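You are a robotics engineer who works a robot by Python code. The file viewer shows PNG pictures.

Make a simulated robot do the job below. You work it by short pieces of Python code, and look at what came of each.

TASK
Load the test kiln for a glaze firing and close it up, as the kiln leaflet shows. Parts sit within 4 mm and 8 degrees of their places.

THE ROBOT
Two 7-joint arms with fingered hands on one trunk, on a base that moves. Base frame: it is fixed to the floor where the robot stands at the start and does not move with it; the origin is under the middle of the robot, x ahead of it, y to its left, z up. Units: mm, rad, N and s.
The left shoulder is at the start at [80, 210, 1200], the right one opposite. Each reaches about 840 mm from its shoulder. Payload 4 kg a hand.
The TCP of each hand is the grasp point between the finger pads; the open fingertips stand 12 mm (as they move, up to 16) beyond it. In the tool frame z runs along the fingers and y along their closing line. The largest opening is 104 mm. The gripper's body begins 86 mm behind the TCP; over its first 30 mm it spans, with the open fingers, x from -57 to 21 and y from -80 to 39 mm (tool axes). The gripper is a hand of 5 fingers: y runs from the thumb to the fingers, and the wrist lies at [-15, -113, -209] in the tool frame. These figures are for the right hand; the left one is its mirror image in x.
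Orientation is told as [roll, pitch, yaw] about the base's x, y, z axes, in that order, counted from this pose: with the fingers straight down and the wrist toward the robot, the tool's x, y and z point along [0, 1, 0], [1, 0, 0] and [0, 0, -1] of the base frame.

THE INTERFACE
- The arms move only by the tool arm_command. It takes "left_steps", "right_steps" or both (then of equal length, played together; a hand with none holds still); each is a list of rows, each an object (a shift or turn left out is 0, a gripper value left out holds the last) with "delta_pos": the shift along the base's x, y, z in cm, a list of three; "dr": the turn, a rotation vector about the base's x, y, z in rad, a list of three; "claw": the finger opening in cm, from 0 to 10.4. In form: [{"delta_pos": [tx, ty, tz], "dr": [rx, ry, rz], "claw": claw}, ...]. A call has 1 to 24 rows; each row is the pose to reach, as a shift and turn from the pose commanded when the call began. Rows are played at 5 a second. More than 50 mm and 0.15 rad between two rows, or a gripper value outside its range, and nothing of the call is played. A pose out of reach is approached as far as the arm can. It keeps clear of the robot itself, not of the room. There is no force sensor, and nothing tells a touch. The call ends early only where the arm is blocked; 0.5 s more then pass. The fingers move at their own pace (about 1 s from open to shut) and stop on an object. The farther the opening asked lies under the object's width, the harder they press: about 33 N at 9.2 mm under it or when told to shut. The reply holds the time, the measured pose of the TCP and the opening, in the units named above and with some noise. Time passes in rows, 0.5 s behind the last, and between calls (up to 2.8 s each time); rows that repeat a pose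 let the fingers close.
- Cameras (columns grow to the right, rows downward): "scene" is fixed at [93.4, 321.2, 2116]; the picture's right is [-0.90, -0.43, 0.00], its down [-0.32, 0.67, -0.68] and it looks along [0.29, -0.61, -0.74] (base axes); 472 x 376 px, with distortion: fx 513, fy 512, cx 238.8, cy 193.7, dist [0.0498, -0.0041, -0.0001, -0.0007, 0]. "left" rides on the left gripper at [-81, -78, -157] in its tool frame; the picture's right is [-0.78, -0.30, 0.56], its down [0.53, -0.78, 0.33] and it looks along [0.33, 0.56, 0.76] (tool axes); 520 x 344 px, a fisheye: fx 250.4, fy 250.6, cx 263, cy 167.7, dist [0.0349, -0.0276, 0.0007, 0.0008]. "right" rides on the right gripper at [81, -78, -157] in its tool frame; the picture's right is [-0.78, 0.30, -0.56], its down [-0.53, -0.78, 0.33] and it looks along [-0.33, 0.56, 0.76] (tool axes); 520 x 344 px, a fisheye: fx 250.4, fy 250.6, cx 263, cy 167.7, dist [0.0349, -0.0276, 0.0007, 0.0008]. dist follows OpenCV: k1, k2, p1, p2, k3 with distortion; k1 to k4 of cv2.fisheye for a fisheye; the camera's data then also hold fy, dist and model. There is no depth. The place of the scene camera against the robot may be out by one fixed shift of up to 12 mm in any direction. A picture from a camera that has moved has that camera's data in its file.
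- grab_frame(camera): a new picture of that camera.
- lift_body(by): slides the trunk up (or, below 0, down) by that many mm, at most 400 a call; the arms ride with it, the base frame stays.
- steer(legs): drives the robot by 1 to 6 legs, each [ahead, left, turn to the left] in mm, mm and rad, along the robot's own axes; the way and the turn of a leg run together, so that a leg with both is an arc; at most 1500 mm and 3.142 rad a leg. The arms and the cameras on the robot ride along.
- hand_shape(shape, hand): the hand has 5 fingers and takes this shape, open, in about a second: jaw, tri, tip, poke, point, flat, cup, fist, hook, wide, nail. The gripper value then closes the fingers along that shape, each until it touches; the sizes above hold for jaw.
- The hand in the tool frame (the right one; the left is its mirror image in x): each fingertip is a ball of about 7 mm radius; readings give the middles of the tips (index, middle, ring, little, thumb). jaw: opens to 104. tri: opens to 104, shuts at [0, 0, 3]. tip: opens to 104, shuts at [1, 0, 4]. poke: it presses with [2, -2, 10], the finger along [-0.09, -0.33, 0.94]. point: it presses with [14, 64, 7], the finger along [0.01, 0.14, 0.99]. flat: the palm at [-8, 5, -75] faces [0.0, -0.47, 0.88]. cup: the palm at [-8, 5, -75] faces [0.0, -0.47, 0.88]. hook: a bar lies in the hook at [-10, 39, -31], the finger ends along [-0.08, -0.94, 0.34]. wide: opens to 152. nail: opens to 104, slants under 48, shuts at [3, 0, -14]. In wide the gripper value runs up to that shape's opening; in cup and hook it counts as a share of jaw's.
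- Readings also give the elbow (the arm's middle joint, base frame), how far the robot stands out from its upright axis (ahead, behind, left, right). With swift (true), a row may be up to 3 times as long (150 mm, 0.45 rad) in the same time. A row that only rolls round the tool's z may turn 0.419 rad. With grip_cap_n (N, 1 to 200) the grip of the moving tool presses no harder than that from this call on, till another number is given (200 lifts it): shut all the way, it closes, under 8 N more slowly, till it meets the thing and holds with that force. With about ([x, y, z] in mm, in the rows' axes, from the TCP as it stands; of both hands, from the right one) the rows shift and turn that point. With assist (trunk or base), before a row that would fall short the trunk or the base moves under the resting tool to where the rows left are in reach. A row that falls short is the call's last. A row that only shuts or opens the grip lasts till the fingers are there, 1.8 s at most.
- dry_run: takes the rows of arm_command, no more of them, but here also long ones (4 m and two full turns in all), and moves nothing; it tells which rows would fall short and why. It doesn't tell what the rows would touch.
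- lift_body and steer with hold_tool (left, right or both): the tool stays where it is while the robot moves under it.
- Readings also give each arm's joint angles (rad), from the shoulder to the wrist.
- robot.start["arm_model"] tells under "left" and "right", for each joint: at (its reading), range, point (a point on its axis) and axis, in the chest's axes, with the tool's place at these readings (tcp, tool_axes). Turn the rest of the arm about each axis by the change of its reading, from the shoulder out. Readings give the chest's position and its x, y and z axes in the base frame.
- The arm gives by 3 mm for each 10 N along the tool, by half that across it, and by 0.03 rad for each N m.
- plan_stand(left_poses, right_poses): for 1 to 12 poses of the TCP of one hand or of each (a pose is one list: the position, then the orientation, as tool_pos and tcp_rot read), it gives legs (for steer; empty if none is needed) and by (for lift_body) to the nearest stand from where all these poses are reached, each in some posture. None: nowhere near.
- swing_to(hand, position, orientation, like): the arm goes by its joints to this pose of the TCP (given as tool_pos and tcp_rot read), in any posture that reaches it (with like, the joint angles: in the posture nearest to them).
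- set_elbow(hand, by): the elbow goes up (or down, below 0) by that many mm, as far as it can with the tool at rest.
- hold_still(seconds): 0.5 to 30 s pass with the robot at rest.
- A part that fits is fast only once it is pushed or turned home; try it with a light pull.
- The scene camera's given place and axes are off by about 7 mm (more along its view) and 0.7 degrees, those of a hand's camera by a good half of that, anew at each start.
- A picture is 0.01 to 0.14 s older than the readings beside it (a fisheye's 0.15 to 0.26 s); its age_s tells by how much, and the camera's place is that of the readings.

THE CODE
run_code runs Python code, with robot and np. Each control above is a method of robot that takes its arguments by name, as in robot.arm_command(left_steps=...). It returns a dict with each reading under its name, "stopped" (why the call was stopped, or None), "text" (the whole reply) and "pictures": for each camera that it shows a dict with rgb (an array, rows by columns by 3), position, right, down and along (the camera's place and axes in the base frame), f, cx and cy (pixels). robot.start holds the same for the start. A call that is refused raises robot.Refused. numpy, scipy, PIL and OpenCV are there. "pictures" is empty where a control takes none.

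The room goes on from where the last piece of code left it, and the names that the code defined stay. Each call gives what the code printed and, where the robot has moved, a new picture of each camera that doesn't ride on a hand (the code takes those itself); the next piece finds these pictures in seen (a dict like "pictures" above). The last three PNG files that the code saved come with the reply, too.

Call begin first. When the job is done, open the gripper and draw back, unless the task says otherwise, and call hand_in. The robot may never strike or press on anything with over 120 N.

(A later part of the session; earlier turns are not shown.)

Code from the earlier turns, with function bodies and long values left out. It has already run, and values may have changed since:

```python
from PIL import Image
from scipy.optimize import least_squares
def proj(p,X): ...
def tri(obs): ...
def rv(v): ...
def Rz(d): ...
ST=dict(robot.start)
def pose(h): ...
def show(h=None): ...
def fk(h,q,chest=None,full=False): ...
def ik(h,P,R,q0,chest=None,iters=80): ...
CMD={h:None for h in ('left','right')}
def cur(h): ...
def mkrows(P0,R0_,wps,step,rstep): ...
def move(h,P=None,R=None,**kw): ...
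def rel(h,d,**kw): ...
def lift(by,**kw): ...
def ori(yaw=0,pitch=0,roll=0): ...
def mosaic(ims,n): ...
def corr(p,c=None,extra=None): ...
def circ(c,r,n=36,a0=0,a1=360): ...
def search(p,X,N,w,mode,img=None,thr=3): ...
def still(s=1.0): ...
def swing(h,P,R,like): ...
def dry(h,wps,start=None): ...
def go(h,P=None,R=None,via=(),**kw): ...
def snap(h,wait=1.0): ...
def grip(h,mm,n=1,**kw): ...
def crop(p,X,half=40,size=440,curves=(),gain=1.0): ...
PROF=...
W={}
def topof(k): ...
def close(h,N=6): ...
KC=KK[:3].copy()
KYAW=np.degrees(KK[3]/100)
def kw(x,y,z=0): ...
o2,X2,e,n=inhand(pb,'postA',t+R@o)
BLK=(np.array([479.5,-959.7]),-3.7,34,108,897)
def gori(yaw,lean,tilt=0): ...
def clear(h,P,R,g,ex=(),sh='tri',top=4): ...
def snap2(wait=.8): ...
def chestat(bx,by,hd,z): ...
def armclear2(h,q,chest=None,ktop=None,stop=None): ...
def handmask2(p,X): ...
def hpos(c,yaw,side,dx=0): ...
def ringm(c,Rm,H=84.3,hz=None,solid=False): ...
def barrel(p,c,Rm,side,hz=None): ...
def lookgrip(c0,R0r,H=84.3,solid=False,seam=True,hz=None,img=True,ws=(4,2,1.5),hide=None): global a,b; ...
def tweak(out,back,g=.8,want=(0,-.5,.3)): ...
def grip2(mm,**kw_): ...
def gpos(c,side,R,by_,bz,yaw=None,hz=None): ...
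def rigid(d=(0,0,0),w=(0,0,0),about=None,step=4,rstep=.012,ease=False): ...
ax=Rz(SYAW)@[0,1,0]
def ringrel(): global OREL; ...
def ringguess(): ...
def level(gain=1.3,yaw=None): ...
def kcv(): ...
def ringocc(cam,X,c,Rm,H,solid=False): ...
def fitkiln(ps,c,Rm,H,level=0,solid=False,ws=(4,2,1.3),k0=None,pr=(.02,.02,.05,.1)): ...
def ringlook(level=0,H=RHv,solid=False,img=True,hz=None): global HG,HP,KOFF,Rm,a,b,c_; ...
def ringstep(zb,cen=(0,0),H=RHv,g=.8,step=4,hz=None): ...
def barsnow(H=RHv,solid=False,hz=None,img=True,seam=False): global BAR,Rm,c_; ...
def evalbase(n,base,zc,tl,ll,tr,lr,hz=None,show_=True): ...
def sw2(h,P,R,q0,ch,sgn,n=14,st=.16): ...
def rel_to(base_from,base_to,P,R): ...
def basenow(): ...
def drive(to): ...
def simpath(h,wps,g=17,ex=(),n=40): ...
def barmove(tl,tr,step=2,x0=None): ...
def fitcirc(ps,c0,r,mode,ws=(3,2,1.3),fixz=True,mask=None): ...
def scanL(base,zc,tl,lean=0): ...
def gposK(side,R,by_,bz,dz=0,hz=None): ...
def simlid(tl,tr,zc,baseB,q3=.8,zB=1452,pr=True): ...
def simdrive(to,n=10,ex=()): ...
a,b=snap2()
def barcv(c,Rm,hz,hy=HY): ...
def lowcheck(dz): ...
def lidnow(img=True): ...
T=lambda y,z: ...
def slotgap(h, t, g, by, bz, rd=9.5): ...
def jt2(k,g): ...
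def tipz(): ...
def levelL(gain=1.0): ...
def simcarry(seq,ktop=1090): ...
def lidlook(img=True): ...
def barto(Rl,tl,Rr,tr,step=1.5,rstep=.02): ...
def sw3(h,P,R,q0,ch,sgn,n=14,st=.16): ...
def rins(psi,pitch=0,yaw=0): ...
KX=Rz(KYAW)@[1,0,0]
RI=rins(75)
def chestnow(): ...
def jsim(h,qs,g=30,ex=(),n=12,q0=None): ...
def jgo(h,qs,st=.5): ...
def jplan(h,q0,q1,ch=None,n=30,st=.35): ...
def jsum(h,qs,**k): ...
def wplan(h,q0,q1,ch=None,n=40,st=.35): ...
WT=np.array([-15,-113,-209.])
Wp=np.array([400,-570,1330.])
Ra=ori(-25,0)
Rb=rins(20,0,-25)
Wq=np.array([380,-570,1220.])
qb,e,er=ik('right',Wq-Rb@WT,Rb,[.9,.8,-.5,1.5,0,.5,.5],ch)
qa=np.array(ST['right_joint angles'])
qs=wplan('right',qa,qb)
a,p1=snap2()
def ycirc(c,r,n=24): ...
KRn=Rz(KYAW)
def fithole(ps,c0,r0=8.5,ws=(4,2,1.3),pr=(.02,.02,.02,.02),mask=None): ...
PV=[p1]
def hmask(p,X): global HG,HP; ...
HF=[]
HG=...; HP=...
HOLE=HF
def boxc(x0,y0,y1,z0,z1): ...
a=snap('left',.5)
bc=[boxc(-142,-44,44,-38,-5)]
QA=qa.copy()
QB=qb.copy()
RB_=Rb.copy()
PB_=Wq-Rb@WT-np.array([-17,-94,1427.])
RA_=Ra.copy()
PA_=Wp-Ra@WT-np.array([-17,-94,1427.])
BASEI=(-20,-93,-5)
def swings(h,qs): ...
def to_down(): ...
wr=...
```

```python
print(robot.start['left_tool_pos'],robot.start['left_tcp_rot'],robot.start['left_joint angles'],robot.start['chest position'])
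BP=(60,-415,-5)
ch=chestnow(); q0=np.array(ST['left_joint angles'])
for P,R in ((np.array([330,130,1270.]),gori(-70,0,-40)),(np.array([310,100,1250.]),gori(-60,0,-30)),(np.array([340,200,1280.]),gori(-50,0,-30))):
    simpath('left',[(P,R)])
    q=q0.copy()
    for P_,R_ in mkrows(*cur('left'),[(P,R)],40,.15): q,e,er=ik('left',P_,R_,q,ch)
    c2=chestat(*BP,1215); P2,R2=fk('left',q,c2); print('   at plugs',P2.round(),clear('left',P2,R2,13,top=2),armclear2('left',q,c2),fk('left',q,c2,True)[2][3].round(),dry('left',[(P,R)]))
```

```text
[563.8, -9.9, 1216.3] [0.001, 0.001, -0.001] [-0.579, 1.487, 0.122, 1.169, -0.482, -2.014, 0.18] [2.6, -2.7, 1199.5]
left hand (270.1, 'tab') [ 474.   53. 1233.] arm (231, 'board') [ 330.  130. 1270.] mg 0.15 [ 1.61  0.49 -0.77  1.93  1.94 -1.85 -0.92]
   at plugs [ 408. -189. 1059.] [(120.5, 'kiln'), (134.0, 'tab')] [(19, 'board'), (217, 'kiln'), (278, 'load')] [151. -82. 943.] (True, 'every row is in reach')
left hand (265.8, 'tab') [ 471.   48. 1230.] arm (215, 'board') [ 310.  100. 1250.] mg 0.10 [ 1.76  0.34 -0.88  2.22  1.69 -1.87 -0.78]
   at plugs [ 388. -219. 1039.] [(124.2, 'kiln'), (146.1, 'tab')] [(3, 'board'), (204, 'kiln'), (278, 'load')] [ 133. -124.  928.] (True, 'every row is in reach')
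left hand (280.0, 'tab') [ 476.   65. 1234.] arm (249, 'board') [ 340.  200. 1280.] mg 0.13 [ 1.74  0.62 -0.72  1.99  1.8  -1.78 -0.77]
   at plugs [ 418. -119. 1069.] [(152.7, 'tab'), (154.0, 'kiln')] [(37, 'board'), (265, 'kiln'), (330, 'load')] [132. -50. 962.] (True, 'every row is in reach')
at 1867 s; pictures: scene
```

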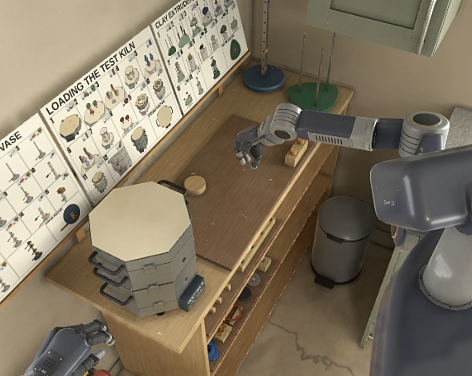

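```python
LOBS=(np.array([503,38,-200.]),gori(-94,0,-40)); LPARK=(np.array([355,170,-170.]),gori(-65,0,-40))
go('left',LPARK[0]+[0,0,ST['chest position'][2]],LPARK[1])
simdrive(BP); drive(BP); CMD['left']=CMD['right']=None
RP=ori(-25,0)
go('right',[470,-935,1160],RP); lowcheck(-165)
r=lift(-165); print(r['stopped']); show()
p=snap('right',.7); PP=[p]
PROF['plug']=PROF.get('plug'); print(PROF['plug'],BLK)
X1,X2=topof('plug1'),topof('plug2'); print(X1,X2)
Image.fromarray(crop(corr(p),(X1+X2)/2-[0,0,20],90,900,[np.vstack([circ(X,11,24)[0] for X in (X1,X2)])],1.3)).save('a.png')
```

```text
left (172.6, 'tab') (236, 'board') [ 434. -151. 1258.]
right (162.3, 'leaflet') (160, 'cab') [ 586. -926. 1123.]
base [  55.6 -422.9   -5.1]
    left if trunk -165 [(71, 'board'), (236, 'kiln'), (300, 'load')] [(120.0, 'kiln'), (123.5, 'tab')]
    right if trunk -165 [(169, 'cab'), (242, 'board'), (260, 'stack')] [(71.6, 'plug1'), (78.7, 'plug2')]
None
left [ 432.4 -152.7 1093.1] [ -0.3 -40.2 -65. ] gap 12.4 q [ 1.6   0.54 -0.72  1.79  1.91 -1.84 -1.  ] elb [150.4 -75.2 999.1]
right [ 470.1 -931.9  997.8] [ -0.3   0.2 -24.9] gap 17.0 q [ 1.62  1.43 -1.65  1.73  1.08 -0.95  0.59] elb [  59.8 -930.4 1222.4]
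base [55.6, -422.9, -0.089] chest [60.0, -419.7, 1261.8] t 1875.4
[(0, 11), (52, 11)] (array([ 479.5, -959.7]), -3.7, 34, 108, 897)
Traceback (most recent call last):
  File "code285", line 9, in <module>
    X1,X2=topof('plug1'),topof('plug2'); print(X1,X2)
          ~~~~~^^^^^^^^^
  File "code40", line 9, in topof
    def topof(k): return W[k][0]+[0,0,RIM[W[k][1]][0]]
                                      ~~~^^^^^^^^^
KeyError: 'plug'
at 1876 s; pictures: scene
```

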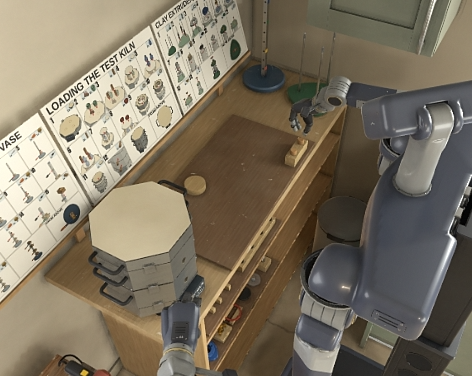

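```python
X1,X2=W['plug1'][0]+[0,0,52],W['plug2'][0]+[0,0,52]
grip('right',34)
PP=[snap('right',.7)]
for P in ([440,-945,960],[470,-1000,965]):
    go('right',P,RP,step=20); PP.append(snap('right',.7)); print(clear('right',*pose('right'),34,top=2))
Image.fromarray(mosaic([crop(corr(p),(X1+X2)/2-[0,0,15],60,700,[np.vstack([circ(X,11,24)[0] for X in (X1,X2)])],1.2) for p in PP],2)).save('a.png')
```

```text
[(37.0, 'plug1'), (40.9, 'plug2')]
[(41.6, 'plug2'), (57.7, 'block')]
at 1882 s; pictures: scene, a.png
```

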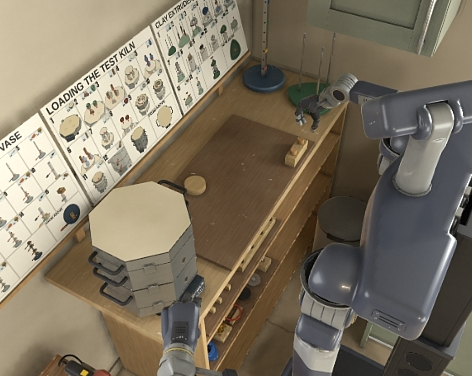

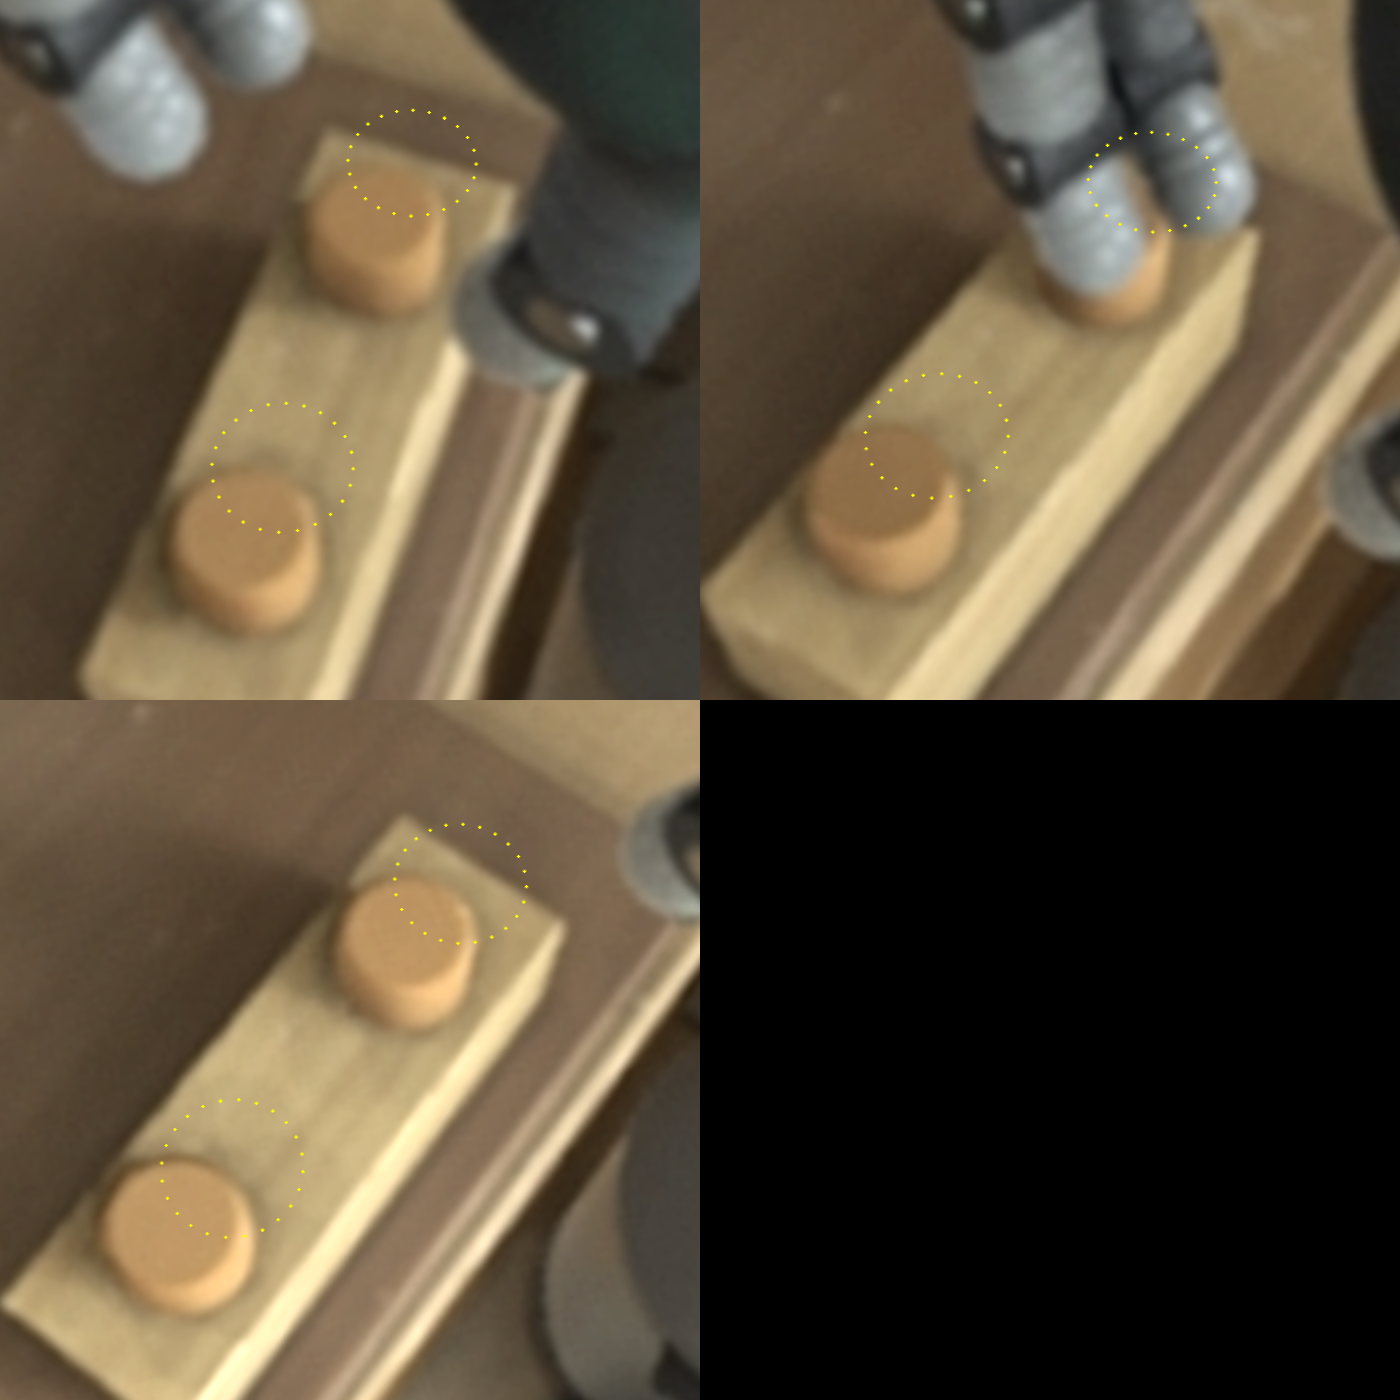

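```python
def cropray(p,X,half,size,uv):
    X=np.array(X,float); d=X-p['position']; D=np.linalg.norm(d); d/=D
    ex=np.cross(d,[0,0,1.])
    if np.linalg.norm(ex)<.15: ex=np.cross(d,[-1.,0,0])*-1
    ex/=np.linalg.norm(ex); ey=np.cross(d,ex); res=2*half/size
    return proj(p,(X+ex*(uv[0]-size/2)*res+ey*(uv[1]-size/2)*res)[None])[0]
Xc=(X1+X2)/2-[0,0,15]; Q=[corr(p) for p in PP]
t1=tri([(Q[i],cropray(Q[i],Xc,60,700,uv)) for i,uv in ((0,(243,535)),(1,(178,487)),(2,(172,522)))])
t2=tri([(Q[i],cropray(Q[i],Xc,60,700,uv)) for i,uv in ((0,(372,218)),(2,(403,235)))]); print(t1,t2)
def redim(p):
    f=p['rgb'].astype(float); return (f[...,0]-f[...,1])/(f.sum(2)+15)*900
def frame(ax):
    ax=ax/np.linalg.norm(ax); u=np.cross(ax,[0,1,0.]) if abs(ax[1])<.9 else np.cross(ax,[1,0,0.]); u/=np.linalg.norm(u); return u,np.cross(ax,u),ax
def silh(C0,top,ax,r0,r1,L,n=36,ends=(1,1)):
    """outline of a cone frustum from 'top' (radius r0) along ax for L (radius r1): points, outward normals, tangents"""
    u,v,ax=frame(ax); t=np.linspace(0,2*np.pi,n,endpoint=False); N=np.outer(np.cos(t),u)+np.outer(np.sin(t),v); T=np.cross(ax,N); X=[];Ns=[];Ts=[]
    for c,r,sg,use in ((top,r0,-1,ends[0]),(top+ax*L,r1,1,ends[1])):
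        if not use: continue
        P=c+N*r; side=((C0-P)*N).sum(1)>0; face=(C0-c)@ax*sg>0; m=side!=face
        X.append(P[m]); Ns.append(N[m] if face else np.tile(ax*sg,(m.sum(),1))); Ts.append(T[m])
    for s in np.linspace(.15,.85,max(3,int(L/2.5))):
        c=top+ax*L*s; r=r0+(r1-r0)*s; d=C0-c; d=d-ax*(d@ax); D=np.linalg.norm(d); d/=D; e=np.cross(ax,d)
        for sg in (1,-1):
            n_=d*(r/D)+sg*e*np.sqrt(max(1-(r/D)**2,0)); X.append([c+n_*r]); Ns.append([n_]); Ts.append([ax])
    return np.vstack(X),np.vstack(Ns),np.vstack(Ts)
def fithead(ps,top,r=12.,L=15.,free=(0,1,2,3,4),ws=(3,2,1.3),ax=np.array([0,0,-1.])):
    qs=[corr(p) for p in ps]; x=np.zeros(5); pr=np.array([.02 if i in free else 20 for i in range(5)]); u,v,_=frame(ax)
    for w in ws:
        ob=[]
        for p,q in zip(ps,qs):
            tp,r_,L_=top+x[:3],r+x[3],L+x[4]; X,N,T=silh(q['position'],tp,ax,r_,r_,L_); m_,n_,ok=search(q,X,(N,T),w,'down',img=redim(p),thr=3); p['gap']=p.get('gap',34); ok&=hmask(p,X)
            s=(X-tp)@ax/L_; rad=(X-tp-np.outer(s*L_,ax))/r_; ob.append((q,s[ok],rad[ok],m_[ok],n_[ok]))
        g=lambda y:np.r_[np.concatenate([((proj(q,top+y[:3]+np.outer(s*(L+y[4]),ax)+rad*(r+y[3]))-m_)*n_).sum(1) for q,s,rad,m_,n_ in ob if len(s)]),y*pr]
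        s_=least_squares(g,x,loss='cauchy',f_scale=.5); x=s_.x
    return top+x[:3],round(r+x[3],2),round(L+x[4],2),round(float(np.sqrt(np.median(s_.fun**2))),2),[len(o[1]) for o in ob]
t1=t1[0] if isinstance(t1,tuple) else t1; t2=t2[0] if isinstance(t2,tuple) else t2
F1=fithead(PP,t1); F2=fithead(PP,t2); print(F1,F2)
def hcv(top,r,L,ax=np.array([0,0,-1.])):
    u,v,ax=frame(ax); t=np.linspace(0,2*np.pi,24,endpoint=False); N=np.outer(np.cos(t),u)+np.outer(np.sin(t),v); return top+N*r,top+ax*L+N*r
cv_=[np.vstack([hcv(*F[:3])[i] for F in (F1,F2)]) for i in (0,1)]
Image.fromarray(mosaic([crop(corr(p),(F1[0]+F2[0])/2-[0,0,8],52,520,cv_,1.2) for p in PP],3)).save('a.png')
```

```text
(array([ 483.83, -916.93,  913.29]), [0.4, 0.2, 0.3]) (array([ 480.64, -976.6 ,  914.67]), [0.2, 0.3])
(array([ 483.4 , -916.86,  911.32]), np.float64(12.44), np.float64(10.26), 0.35, [43, 41, 44]) (array([ 480.23, -977.86,  909.67]), np.float64(13.02), np.float64(7.93), 0.29, [30, 19, 40])
at 1882 s; pictures: a.png
```

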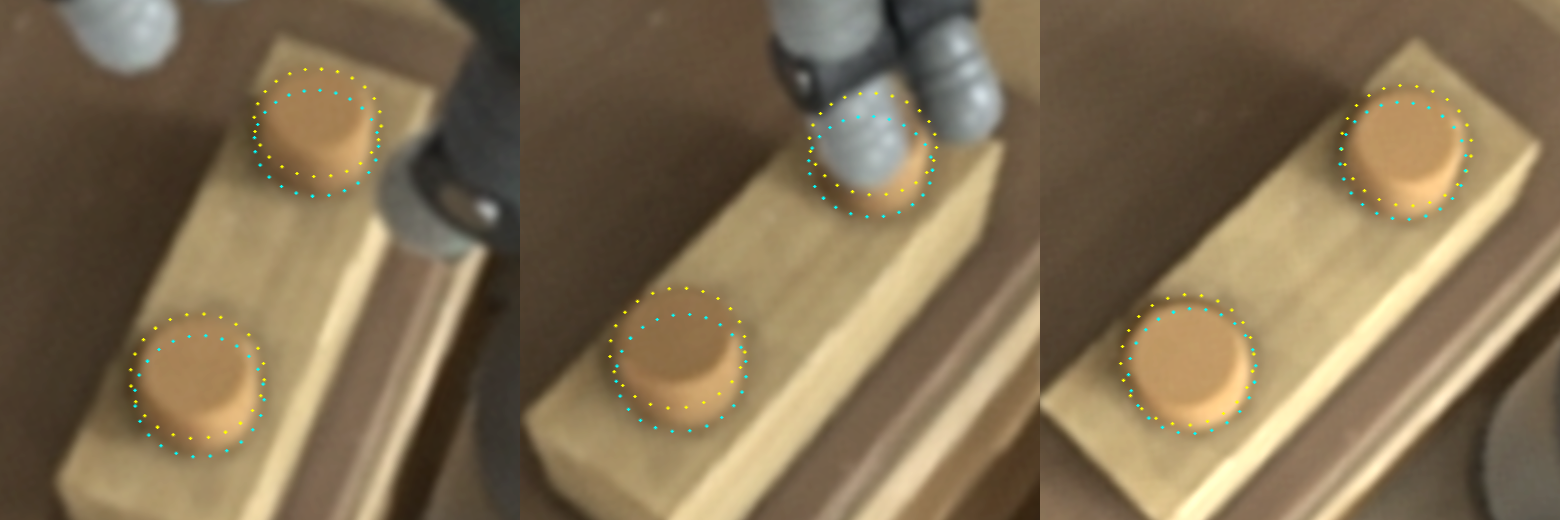

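```python
for obs in (((0,(330,130)),(2,(405,117))),((0,(515,185)),(1,(558,232)),(2,(565,230))),((0,(80,668)),(1,(2,597)),(2,(2,602)))):
    print(tri([(Q[i],cropray(Q[i],Xc,60,700,uv)) for i,uv in obs]))
PT={'plug1':np.array([483.7,-916.8,913.4]),'plug2':np.array([480.5,-976.8,913.4])}
for k in PT: W[k][0]=PT[k]-[0,0,51.4]
BLK=(np.array([482.1,-946.8]),-3.2,34,108,898)
def plugpose(top,R,depth=6,offy=1.2): return top-[0,0,depth]-R@np.array([0,offy,3.3])
def plugview(top,R=None,half=32,r=11.5,L=14.5):
    p=snap('right',.7); P,R=p['T']; print('top in tool',((top-P)@R).round(1),'dev',(P-cur('right')[0]).round(1),'gap',ST['right_finger_gap'])
    return p,crop(corr(p),top-[0,0,6],half,700,[hcv(top,r-1.5,L)[0],hcv(top,r,L)[1]],1.2)
go('right',plugpose(PT['plug1'],RP)+[0,0,40],RP,step=20)
move('right',plugpose(PT['plug1'],RP)+[0,0,20],RP,step=8); p,im1=plugview(PT['plug1']); PP.append(p)
print(fithead([p],PT['plug1'],12.3,13,free=(0,1)))
Image.fromarray(im1).save('a.png')
```

```text
(array([  496.31, -1002.57,   899.06]), [0.2, 0.2])
(array([ 460.06, -997.51,  903.51]), [0.4, 0.3, 0.3])
(array([ 502.88, -893.12,  897.65]), [0.9, 0.8, 0.5])
top in tool [-0.8  1.9 16.7] dev [-0.3  1.  -0.6] gap 33.6
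(array([ 483.04, -915.81,  913.4 ]), np.float64(11.3), np.float64(13.0), 0.35, [34])
at 1885 s; pictures: scene, a.png
```

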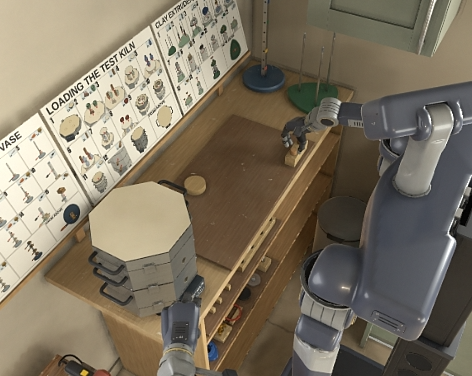

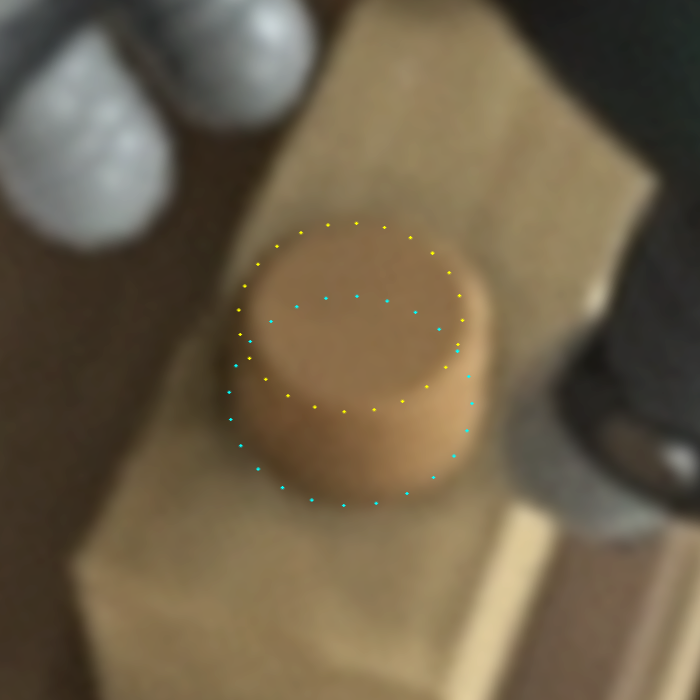

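```python
PT['plug1']=np.array([483.0,-916.3,913.4])
tgt=plugpose(PT['plug1'],RP)+[0.2,-.6,.4]
move('right',tgt,RP,step=4); p,im1=plugview(PT['plug1'])
close('right',8); p,im2=plugview(PT['plug1'])
Image.fromarray(np.hstack([im1,im2])).save('a.png')
```

```text
top in tool [ 0.8  1.9 -1.6] dev [-1.2  0.1  0.7] gap 33.5
gap 17.0 [[8.5, 15.4, 4.0], [-7.2, 15.2, 3.6], [-24.7, -6.3, -65.1], [-37.3, -5.3, -70.2], [-0.4, -14.0, 3.1]]
top in tool [ 0.8  2.  -1.5] dev [-1.3  0.3  0.8] gap 17.0
at 1890 s; pictures: scene, a.png
```

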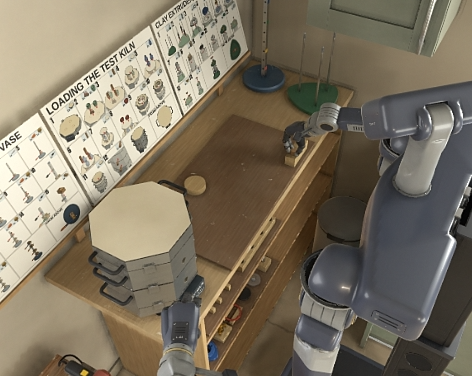

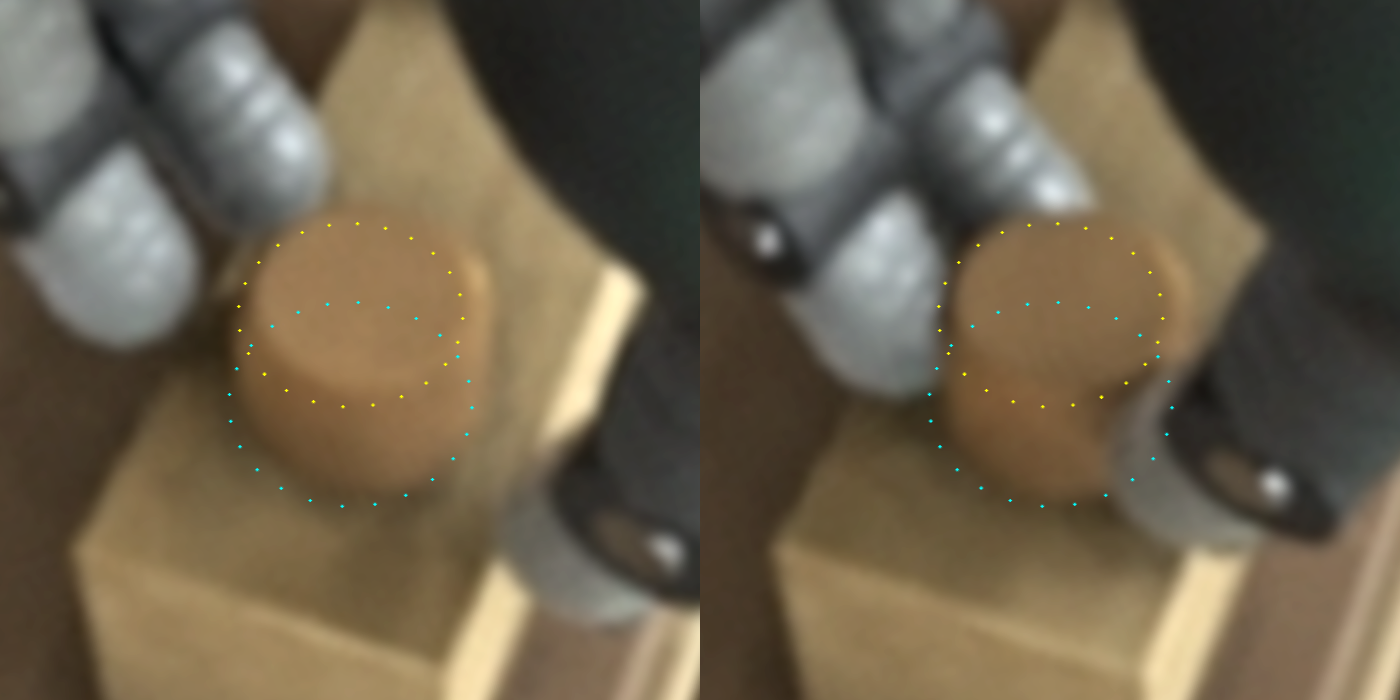

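```python
P,R=pose('right'); OP=np.array([0.3,1.5,-2.5])
ims=[]
for dz in (8,14,30):
    rel('right',[0,0,dz],step=3 if dz<20 else 6); p=snap('right',.6); P,R=p['T']; top=P+R@OP
    ims.append(crop(corr(p),top-[0,0,18],45,520,[hcv(top,9.5,14)[0],hcv(top,11,14)[1]],1.3)); print(ST['right_finger_gap'],(P-cur('right')[0]).round(1))
Image.fromarray(np.hstack(ims)).save('a.png')
```

```text
16.9 [-1.5  1.4  0.6]
17.9 [-0.3  1.1  0.4]
16.9 [-0.9  1.3  0.3]
at 1895 s; pictures: scene, a.png
```

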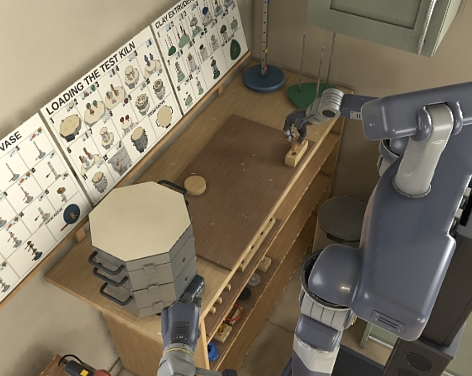

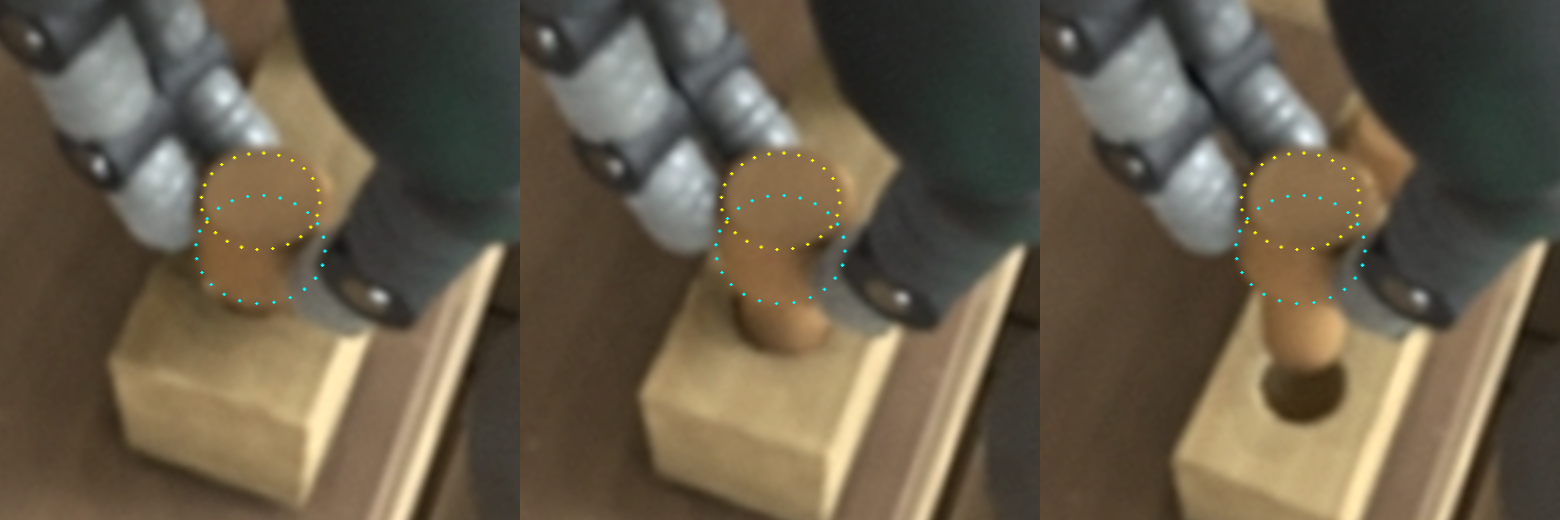

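```python
del W['plug1']
def to_kiln():
    rel('right',[0,0,30],step=10); r=lift(1427-ST['chest position'][2])
    simdrive(BASEI); drive(BASEI); CMD['left']=CMD['right']=None
    zc=ST['chest position'][2]; go('right',np.array([-17,-94,zc])+PA_,RA_,step=20); show()
to_kiln()
q=np.array(ST['right_joint angles']); qs=wplan('right',q,QB); qs=[x for x in qs if abs(x[5])>.2]; print(np.round(qs,2)); jsum('right',qs)
```

```text
left (174.4, 'tab') (238, 'board') [ 357.  179. 1260.]
right (229.4, 'tab') (167, 'cab') [ 405. -585. 1160.]
base [-18.  -84.5  -5.1]
left [ 358.1  182.5 1259.6] [ -0.2 -40.2 -64.8] gap 12.4 q [ 1.61  0.54 -0.73  1.79  1.91 -1.84 -1.  ] elb [  74.4  260.5 1163.2]
right [ 508.8 -605.3 1120.7] [  0.1  -0.1 -24.9] gap 16.3 q [ 1.24  1.35 -1.63  1.3   1.04 -0.88  0.57] elb [  98.9 -589.8 1367.9]
base [-18.0, -84.6, -0.089] chest [-13.0, -84.4, 1429.2] t 1903.7
[[ 1.21  1.01 -1.27  1.28  0.83 -0.51  0.45]
 [ 0.66  0.54 -0.14  1.19  0.31  0.44  0.16]
 [ 0.63  0.53 -0.1   1.18  0.29  0.47  0.15]]
right (144.0, 'kiln') (198, 'kiln') other arm 583 box [ 507. -603. 1124.] [ 599. -577. 1181.]
right (148.8, 'kiln') (198, 'kiln') other arm 523 box [ 564. -679. 1181.] [ 647. -580. 1347.]
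right (190.0, 'tab') (212, 'kiln') other arm 519 box [ 558. -682. 1332.] [ 564. -679. 1335.]
at 1904 s; pictures: scene
```

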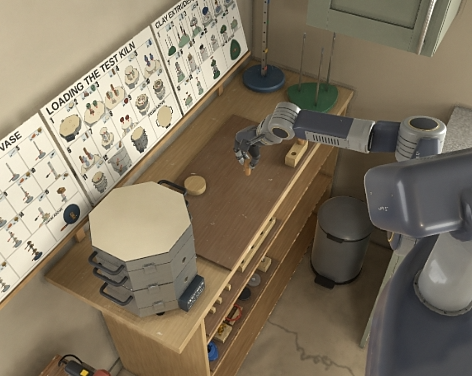

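```python
swings('right',qs[:1]+qs[-1:]); print('gap',ST['right_finger_gap'])
def to_front(k):
    go('left',LOBS[0]+[-15,-20,ST['chest position'][2]+10],LOBS[1])
    r=lift(1240-ST['chest position'][2]); CMD['left']=CMD['right']=None
    wr=[(np.array([450,-510,1075.]),rins(50,0,-10)),(HOLE[k]-KX*125+[0,0,30 if k==0 else 0],RI)]
    simpath('right',wr,g=22); go('right',wr[1][0],wr[1][1],via=wr[:1],step=25); show()
to_front(0)
a,b=snap2(); P,R=b['T']; top=P+R@OP; ax=R[:,2]
def plugcv(top,ax,Ls=30,r1=8.5,r2=7):
    A,B=hcv(top,11,14,ax); C,_=hcv(top+ax*(14+Ls),r2,1,ax); return [A,B,C]
Image.fromarray(np.hstack([crop(corr(b),top+ax*25,50,760,plugcv(top,ax),1.3),crop(corr(a),top+ax*25,50,760,plugcv(top,ax),1.3)])).save('a.png')
```

```text
Traceback (most recent call last):
  File "code292", line 1, in <module>
    swings('right',qs[:1]+qs[-1:]); print('gap',ST['right_finger_gap'])
    ~~~~~~^^^^^^^^^^^^^^^^^^^^^^^^
  File "code283", line 4, in swings
    P,R=fk(h,q,chestnow()); r=swing(h,P,R,q); qq=np.array(ST[h+'_joint angles']); dq=np.abs(qq-q)
                              ~~~~~^^^^^^^^^
  File "code23", line 4, in swing
    r=upd(robot.swing_to(hand=h,position=[float(x) for x in P],orientation=[float(x) for x in R2rpy(R)],like=[float(x) for x in like])); CMD[h]=(np.array(P,float),R); return r
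          ~~~~~~~~~~~~~~^^^^^^^^^^^^^^^^^^^^^^^^^^^^^^^^^^^^^^^^^^^^^^^^^^^^^^^^^^^^^^^^^^^^^^^^^^^^^^^^^^^^^^^^^^^^^^^^^^^^^^^^^^^^^^
Refused: it found no way there; nothing moved
at 1905 s; pictures: scene
```

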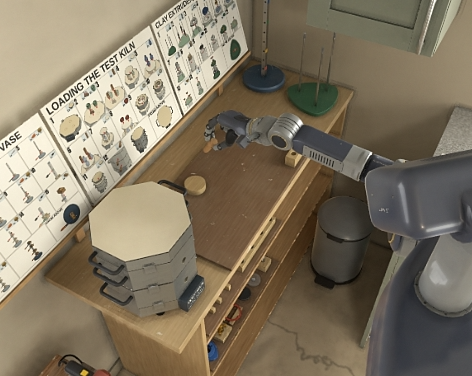

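```python
show()
q=np.array(ST['right_joint angles']); qs=wplan('right',q,QB,st=.25); print(np.round(qs,2)); jsum('right',qs)
def swings2(h,qs):
    for i,q in enumerate(qs):
        if abs(q[5])<.12: continue
        P,R=fk(h,q,chestnow())
        try: r=swing(h,P,R,q)
        except robot.Refused as e: print('refused',i,e); continue
        qq=np.array(ST[h+'_joint angles']); dq=np.abs(qq-q); print(i,qq.round(2))
        if r.get('stopped') or dq[:4].max()>.5 or dq.max()>1.2: print(qq.round(2),q.round(2),r['stopped']); raise RuntimeError('swing off')
    CMD[h]=None
swings2('right',qs); show()
```

```text
left [ 358.1  182.5 1259.7] [ -0.2 -40.2 -64.8] gap 12.4 q [ 1.6   0.54 -0.73  1.79  1.91 -1.84 -1.  ] elb [  77.7  260.3 1162.3]
right [ 599.  -580.5 1180.8] [ 18.8 -26.8 -27.1] gap 16.3 q [ 1.22  1.04 -1.31  1.3   0.82 -0.5   0.5 ] elb [  95.3 -552.2 1269.1]
base [-18.0, -84.6, -0.089] chest [-13.9, -84.9, 1426.7] t 1905.0
[[ 1.14  0.83 -1.03  1.28  0.69 -0.25  0.41]
 [ 1.01  0.69 -0.76  1.25  0.57 -0.04  0.33]
 [ 0.88  0.61 -0.51  1.23  0.46  0.16  0.26]
 [ 0.73  0.55 -0.26  1.2   0.35  0.35  0.19]
 [ 0.63  0.53 -0.1   1.18  0.29  0.47  0.15]]
right (147.8, 'kiln') (198, 'kiln') other arm 583 box [ 597. -592. 1184.] [ 623. -578. 1237.]
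right (176.4, 'kiln') (200, 'kiln') other arm 589 box [ 620. -620. 1237.] [ 626. -592. 1278.]
right (198.6, 'tab') (207, 'kiln') other arm 564 box [ 603. -648. 1278.] [ 620. -620. 1305.]
right (193.3, 'tab') (214, 'kiln') other arm 535 box [ 576. -671. 1305.] [ 603. -648. 1324.]
right (189.1, 'tab') (212, 'kiln') other arm 519 box [ 557. -682. 1324.] [ 576. -671. 1332.]
0 [ 1.14  0.82 -1.02  1.3   0.68 -0.26  0.41]
2 [ 0.88  0.6  -0.5   1.24  0.43  0.15  0.29]
3 [ 0.73  0.55 -0.26  1.22  0.36  0.35  0.18]
4 [ 0.62  0.52 -0.08  1.21  0.29  0.46  0.13]
left [ 356.4  182.6 1259.3] [ -0.1 -40.2 -64.9] gap 12.4 q [ 1.6   0.54 -0.73  1.79  1.91 -1.84 -1.  ] elb [  76.4  258.9 1161.5]
right [ 557.3 -681.2 1335.7] [  89.4  -69.8 -118.2] gap 16.3 q [ 0.62  0.52 -0.08  1.21  0.29  0.46  0.13] elb [ 148.1 -387.4 1157.7]
base [-18.0, -84.6, -0.089] chest [-14.0, -84.0, 1428.6] t 1910.0
at 1910 s; pictures: scene
```

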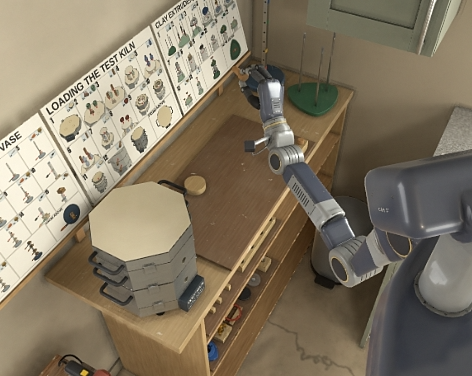

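```python
def to_front(k):
    go('left',LOBS[0]+[-15,-20,ST['chest position'][2]+10],LOBS[1])
    r=lift(1240-ST['chest position'][2]); CMD['left']=CMD['right']=None
    wr=[(np.array([430,-510,1075.]),rins(50,0,-10)),(HOLE[k]-KX*120+[0,0,30 if k==0 else 0],RI)]
    simpath('right',wr,g=22); go('right',wr[1][0],wr[1][1],via=wr[:1],step=25); show()
to_front(0)
a,b=snap2(); P,R=b['T']; top=P+R@OP; ax=R[:,2]
def plugcv(top,ax,Ls=30,r1=8.5,r2=7):
    A,B=hcv(top,11,14,ax); C,_=hcv(top+ax*(14+Ls),r2,1,ax); return [A,B,C]
Image.fromarray(np.hstack([crop(corr(b),top+ax*25,50,760,plugcv(top,ax),1.3),crop(corr(a),top+ax*25,50,760,plugcv(top,ax),1.3)])).save('a.png')
```

```text
right hand (99.1, 'kiln') [ 429. -383. 1021.] arm (15, 'board') [ 472. -567. 1099.] mg 0.71 [ 0.29 -0.3  -0.74  1.66  1.12  1.11  0.03]
left [ 488.5   18.  1049.3] [ -0.2 -40.2 -94. ] gap 12.4 q [ 0.82  0.88 -0.84  1.25  1.99 -1.61 -1.28] elb [ 236.7  277.7 1038.2]
right [ 428.7 -287.   976.3] [ 90.  -15.5 -93.6] gap 16.1 q [ 0.33 -0.31 -0.77  1.65  1.09  1.09  0.04] elb [ -57.6 -271.2  958.6]
base [-18.0, -84.6, -0.089] chest [-12.8, -83.6, 1237.9] t 1920.2
at 1921 s; pictures: scene, a.png
```

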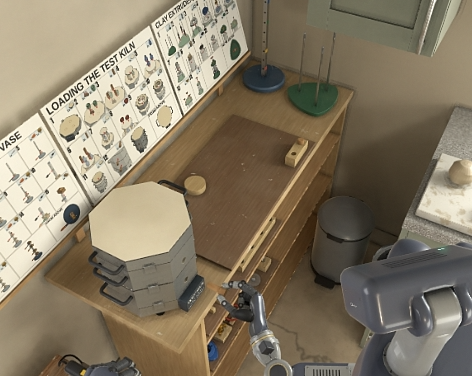

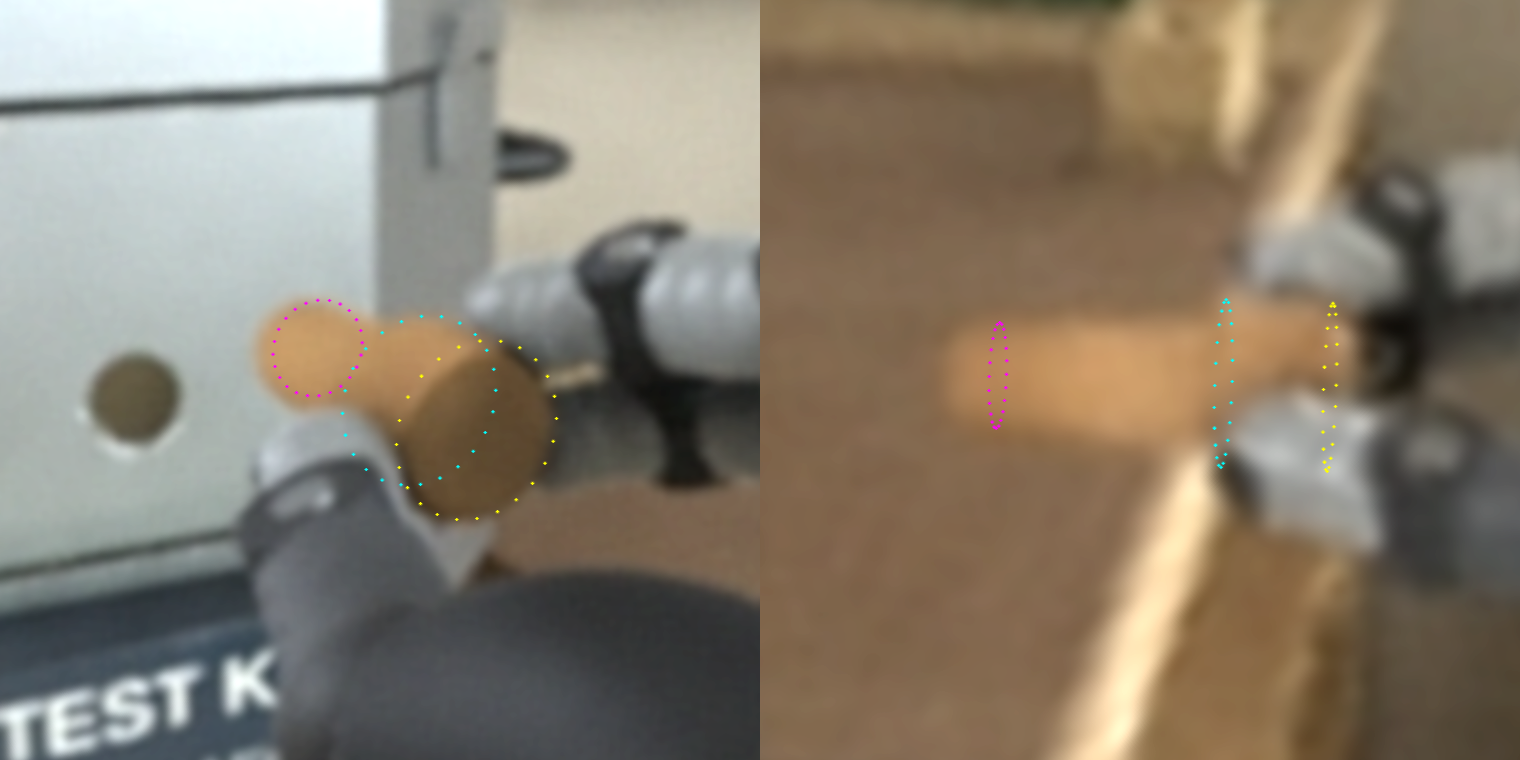

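```python
def orange(p):
    f=p['rgb'].astype(float); return (f[...,0]-f[...,2])
PG=dict(rh=11.,Lh=15.,r1=8.5,r2=7.3,L=51.4)
def plugpts(C0,top,ax,G):
    X1,N1,T1=silh(C0,top+ax*1.2,ax,G['rh'],G['rh'],G['Lh']-1.2,ends=(1,0)); X2,N2,T2=silh(C0,top+ax*G['Lh'],ax,G['r1'],G['r2'],G['L']-G['Lh'],ends=(0,1))
    # shank points hidden by the head
    d=X2-C0; ok=np.ones(len(X2),bool)
    for s in np.linspace(0,G['Lh'],6):
        c=top+ax*s; lam=((c-C0)@ax)/(d@ax); Y=C0+d*lam[:,None]; ok&=~((lam>0)&(lam<1)&(np.linalg.norm(Y-c,axis=1)<G['rh']+1.5))
    return np.vstack([X1,X2[ok]]),np.vstack([N1,N2[ok]]),np.vstack([T1,T2[ok]])
def fitplug(ps,top,ax,G,pr=(.3,.3,.3,.1,.1,.3,.3),ws=(2.5,1.5,1.2),smax=99,bias=0.):
    qs=[corr(p) for p in ps]; x=np.zeros(7); u,v,ax=frame(ax); Pr,Rr=pose('right')
    def po(y):
        a_=ax+np.radians(y[3])*u+np.radians(y[4])*v; return top+y[:3],a_/np.linalg.norm(a_),dict(G,L=G['L']+y[5],r2=G['r2']+y[6],r1=G['r1']+y[6])
    global HP,HG
    for w in ws:
        tp,a_,G_=po(x); ob=[]
        for p,q in zip(ps,qs):
            X,N,T=plugpts(q['position'],tp,a_,G_); m_,n_,ok=search(q,X,(N,T),w,'down',img=orange(p),thr=4)
            HP={'right':(Pr,Rr)}; HG={'right':16}; ok&=handmask2(p,X); s=(X-tp)@a_; ok&=s<smax; rad=X-tp-np.outer(s,a_); ob.append((q,s[ok],rad[ok],m_[ok],n_[ok]))
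        x0=x.copy()
        def g(y):
            tp2,a2,G2=po(y); Rq=rv(np.cross(a_,a2)); o=[]
            for q,s,rad,m_,n_ in ob:
                if not len(s): continue
                sh=s>G['Lh']+.1; s2=s+sh*(s-G['Lh'])/(G_['L']-G['Lh'])*(G2['L']-G_['L']); k=1+sh*(y[6]-x0[6])/np.linalg.norm(rad,axis=1)
                o.append(((proj(q,tp2+np.outer(s2,a2)+(rad*k[:,None])@Rq.T)-m_)*n_).sum(1)+bias)
            return np.r_[np.concatenate(o),y*np.array(pr)]
        s_=least_squares(g,x,loss='cauchy',f_scale=.4); x=s_.x
    return (*po(x),round(float(np.sqrt(np.median(s_.fun**2))),2),[len(o[1]) for o in ob])
P,R=b['T']
tp,ax2,G2,e,n=fitplug([a,b],P+R@OP,R[:,2],PG); print(((tp-P)@R).round(1),(ax2@R).round(3),G2,e,n,'tip in tool',((tp+ax2*G2['L']-P)@R).round(1))
HP={};HG={}
for k in (0,1):
    c1,r1,e1,n1=fithole([b],HOLE[k],8.9,ws=(5,2.5,1.3),pr=(.02,.02,.02,3)); print('hole',k,((c1-HOLE[k])@KRn).round(1),r1,e1,n1)
Image.fromarray(np.hstack([crop(corr(p),tp+ax2*25,45,760,[plugpts(corr(p)['position'],tp,ax2,G2)[0]],1.3) for p in (b,a)])).save('a.png')
```

```text
[ 1.9 -0.8 -5.9] [-0.05  0.04  1.  ] {'rh': 11.0, 'Lh': 15.0, 'r1': np.float64(8.402957419729612), 'r2': np.float64(7.202957419729612), 'L': np.float64(51.88149143192034)} 0.19 [61, 45] tip in tool [-0.8  1.1 45.9]
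hole 0 [ 4.5 -1.2 -1. ] 8.89 0.09 [36]
hole 1 [ 4.8 -1.5  0.1] 8.89 0.08 [36]
at 1921 s; pictures: a.png
```

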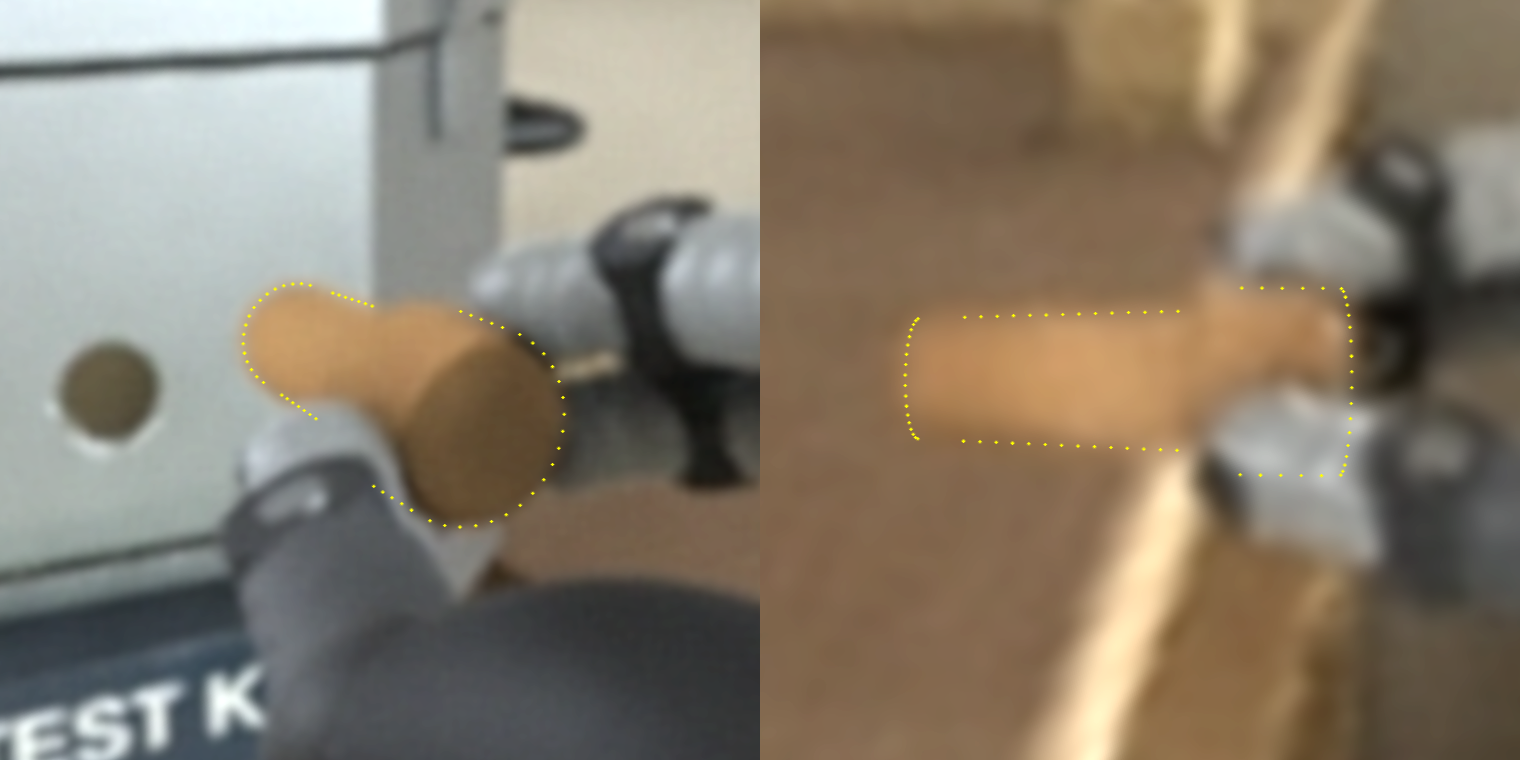

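```python
P,R=b['T']
tp,ax2,G2,e,n=fitplug([b],P+R@OP,R[:,2],dict(PG,L=51.6),pr=(1,1,1,.05,.05,3,.3)); print(((tp-P)@R).round(1),(ax2@R).round(3),G2,e,n)
PG=dict(PG,L=51.6,r1=8.4,r2=7.2)
OP=(tp-P)@R; OA=ax2@R
def rsq():
    a_=RI@OA; return rv(np.cross(a_,KX))@RI
def tipto(X,R=None,**k):
    R=cur('right')[1] if R is None else R; return move('right',X-R@(OP+OA*PG['L']),R,**k)
HV=[b]; HN=HOLE[0]+KRn@[3,-.7,-.5]
tipto(HN-KX*28,rsq(),step=10); still(.5)
def pluglook(k,smax=99,half=45,usehole=True):
    global a,b,HN,HP,HG
    a,b=snap2(); P,R=b['T']; HV.append(b)
    tp,ax,G,e,n=fitplug([b],P+R@OP,R@OA,PG,pr=(1,1,1,.05,.05,3,3),smax=smax); print('plug in tool',((tp-P)@R).round(1),(ax@R).round(3),e,n,'axis vs hole',(ax@KRn).round(3))
    HP={};HG={}
    def mk(p,X):
        P_,R_=p['T'] if p['h']=='right' else (P,R); q=corr(p); ok=hmask(dict(p,gap=16),X) if p['h']=='right' else np.ones(len(X),bool); d=X-q['position']; d/=np.linalg.norm(d,axis=1)[:,None]
        for s in np.linspace(0,PG['L'],14):
            c=P_+R_@(OP+OA*s)-q['position']; ok&=np.linalg.norm(c-np.outer(d@c,np.ones(3))*d,axis=1)>(13 if s<16 else 10.5)
        return ok
    if usehole:
        c,r,e1,n1=fithole(HV,HN,8.9,ws=(4,2,1.3),pr=(.05,.05,.05,3),mask=mk); HN=c
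        c2,r,e2,n2=fithole([b],HN,8.9,ws=(2,1.3),pr=(3,.05,.05,3),mask=mk); print('hole',((HN-HOLE[k])@KRn).round(1),e1,n1,'this view',((c2-HN)@KRn).round(1),n2)
    else: c2=HN
    tip=tp+ax*PG['L']; print('tip - hole',((tip-c2)@KRn).round(1),'head top - hole',((tp-c2)@KRn).round(1),'dev',((P-cur('right')[0])@KRn).round(1),'gap',ST['right_finger_gap'])
    Image.fromarray(np.hstack([crop(corr(p),(tp+c2)/2+KX*10,half,760,[plugpts(corr(p)['position'],tp,ax,PG)[0],ycirc(c2,8.9)],1.3) for p in (b,a)])).save('a.png')
    return tp,ax,c2
tp,ax,hc=pluglook(0,half=55)
```

```text
[-0.3  1.1 -2.5] [-0.04  0.02  1.  ] {'rh': 11.0, 'Lh': 15.0, 'r1': np.float64(8.758259907771192), 'r2': np.float64(7.558259907771192), 'L': np.float64(51.60151295213297)} 0.18 [42]
plug in tool [-0.1  1.2 -2.5] [-0.04  0.02  1.  ] 0.08 [45] axis vs hole [ 1.    0.   -0.01]
hole [-2.3  1.2  1.2] 0.08 [36, 25] this view [0.  0.1 0.1] [25]
tip - hole [-21.4  -2.8  -3.9] head top - hole [-73.   -3.   -3.6] dev [ 1.4 -0.9 -2. ] gap 16.1
at 1924 s; pictures: scene, a.png
```

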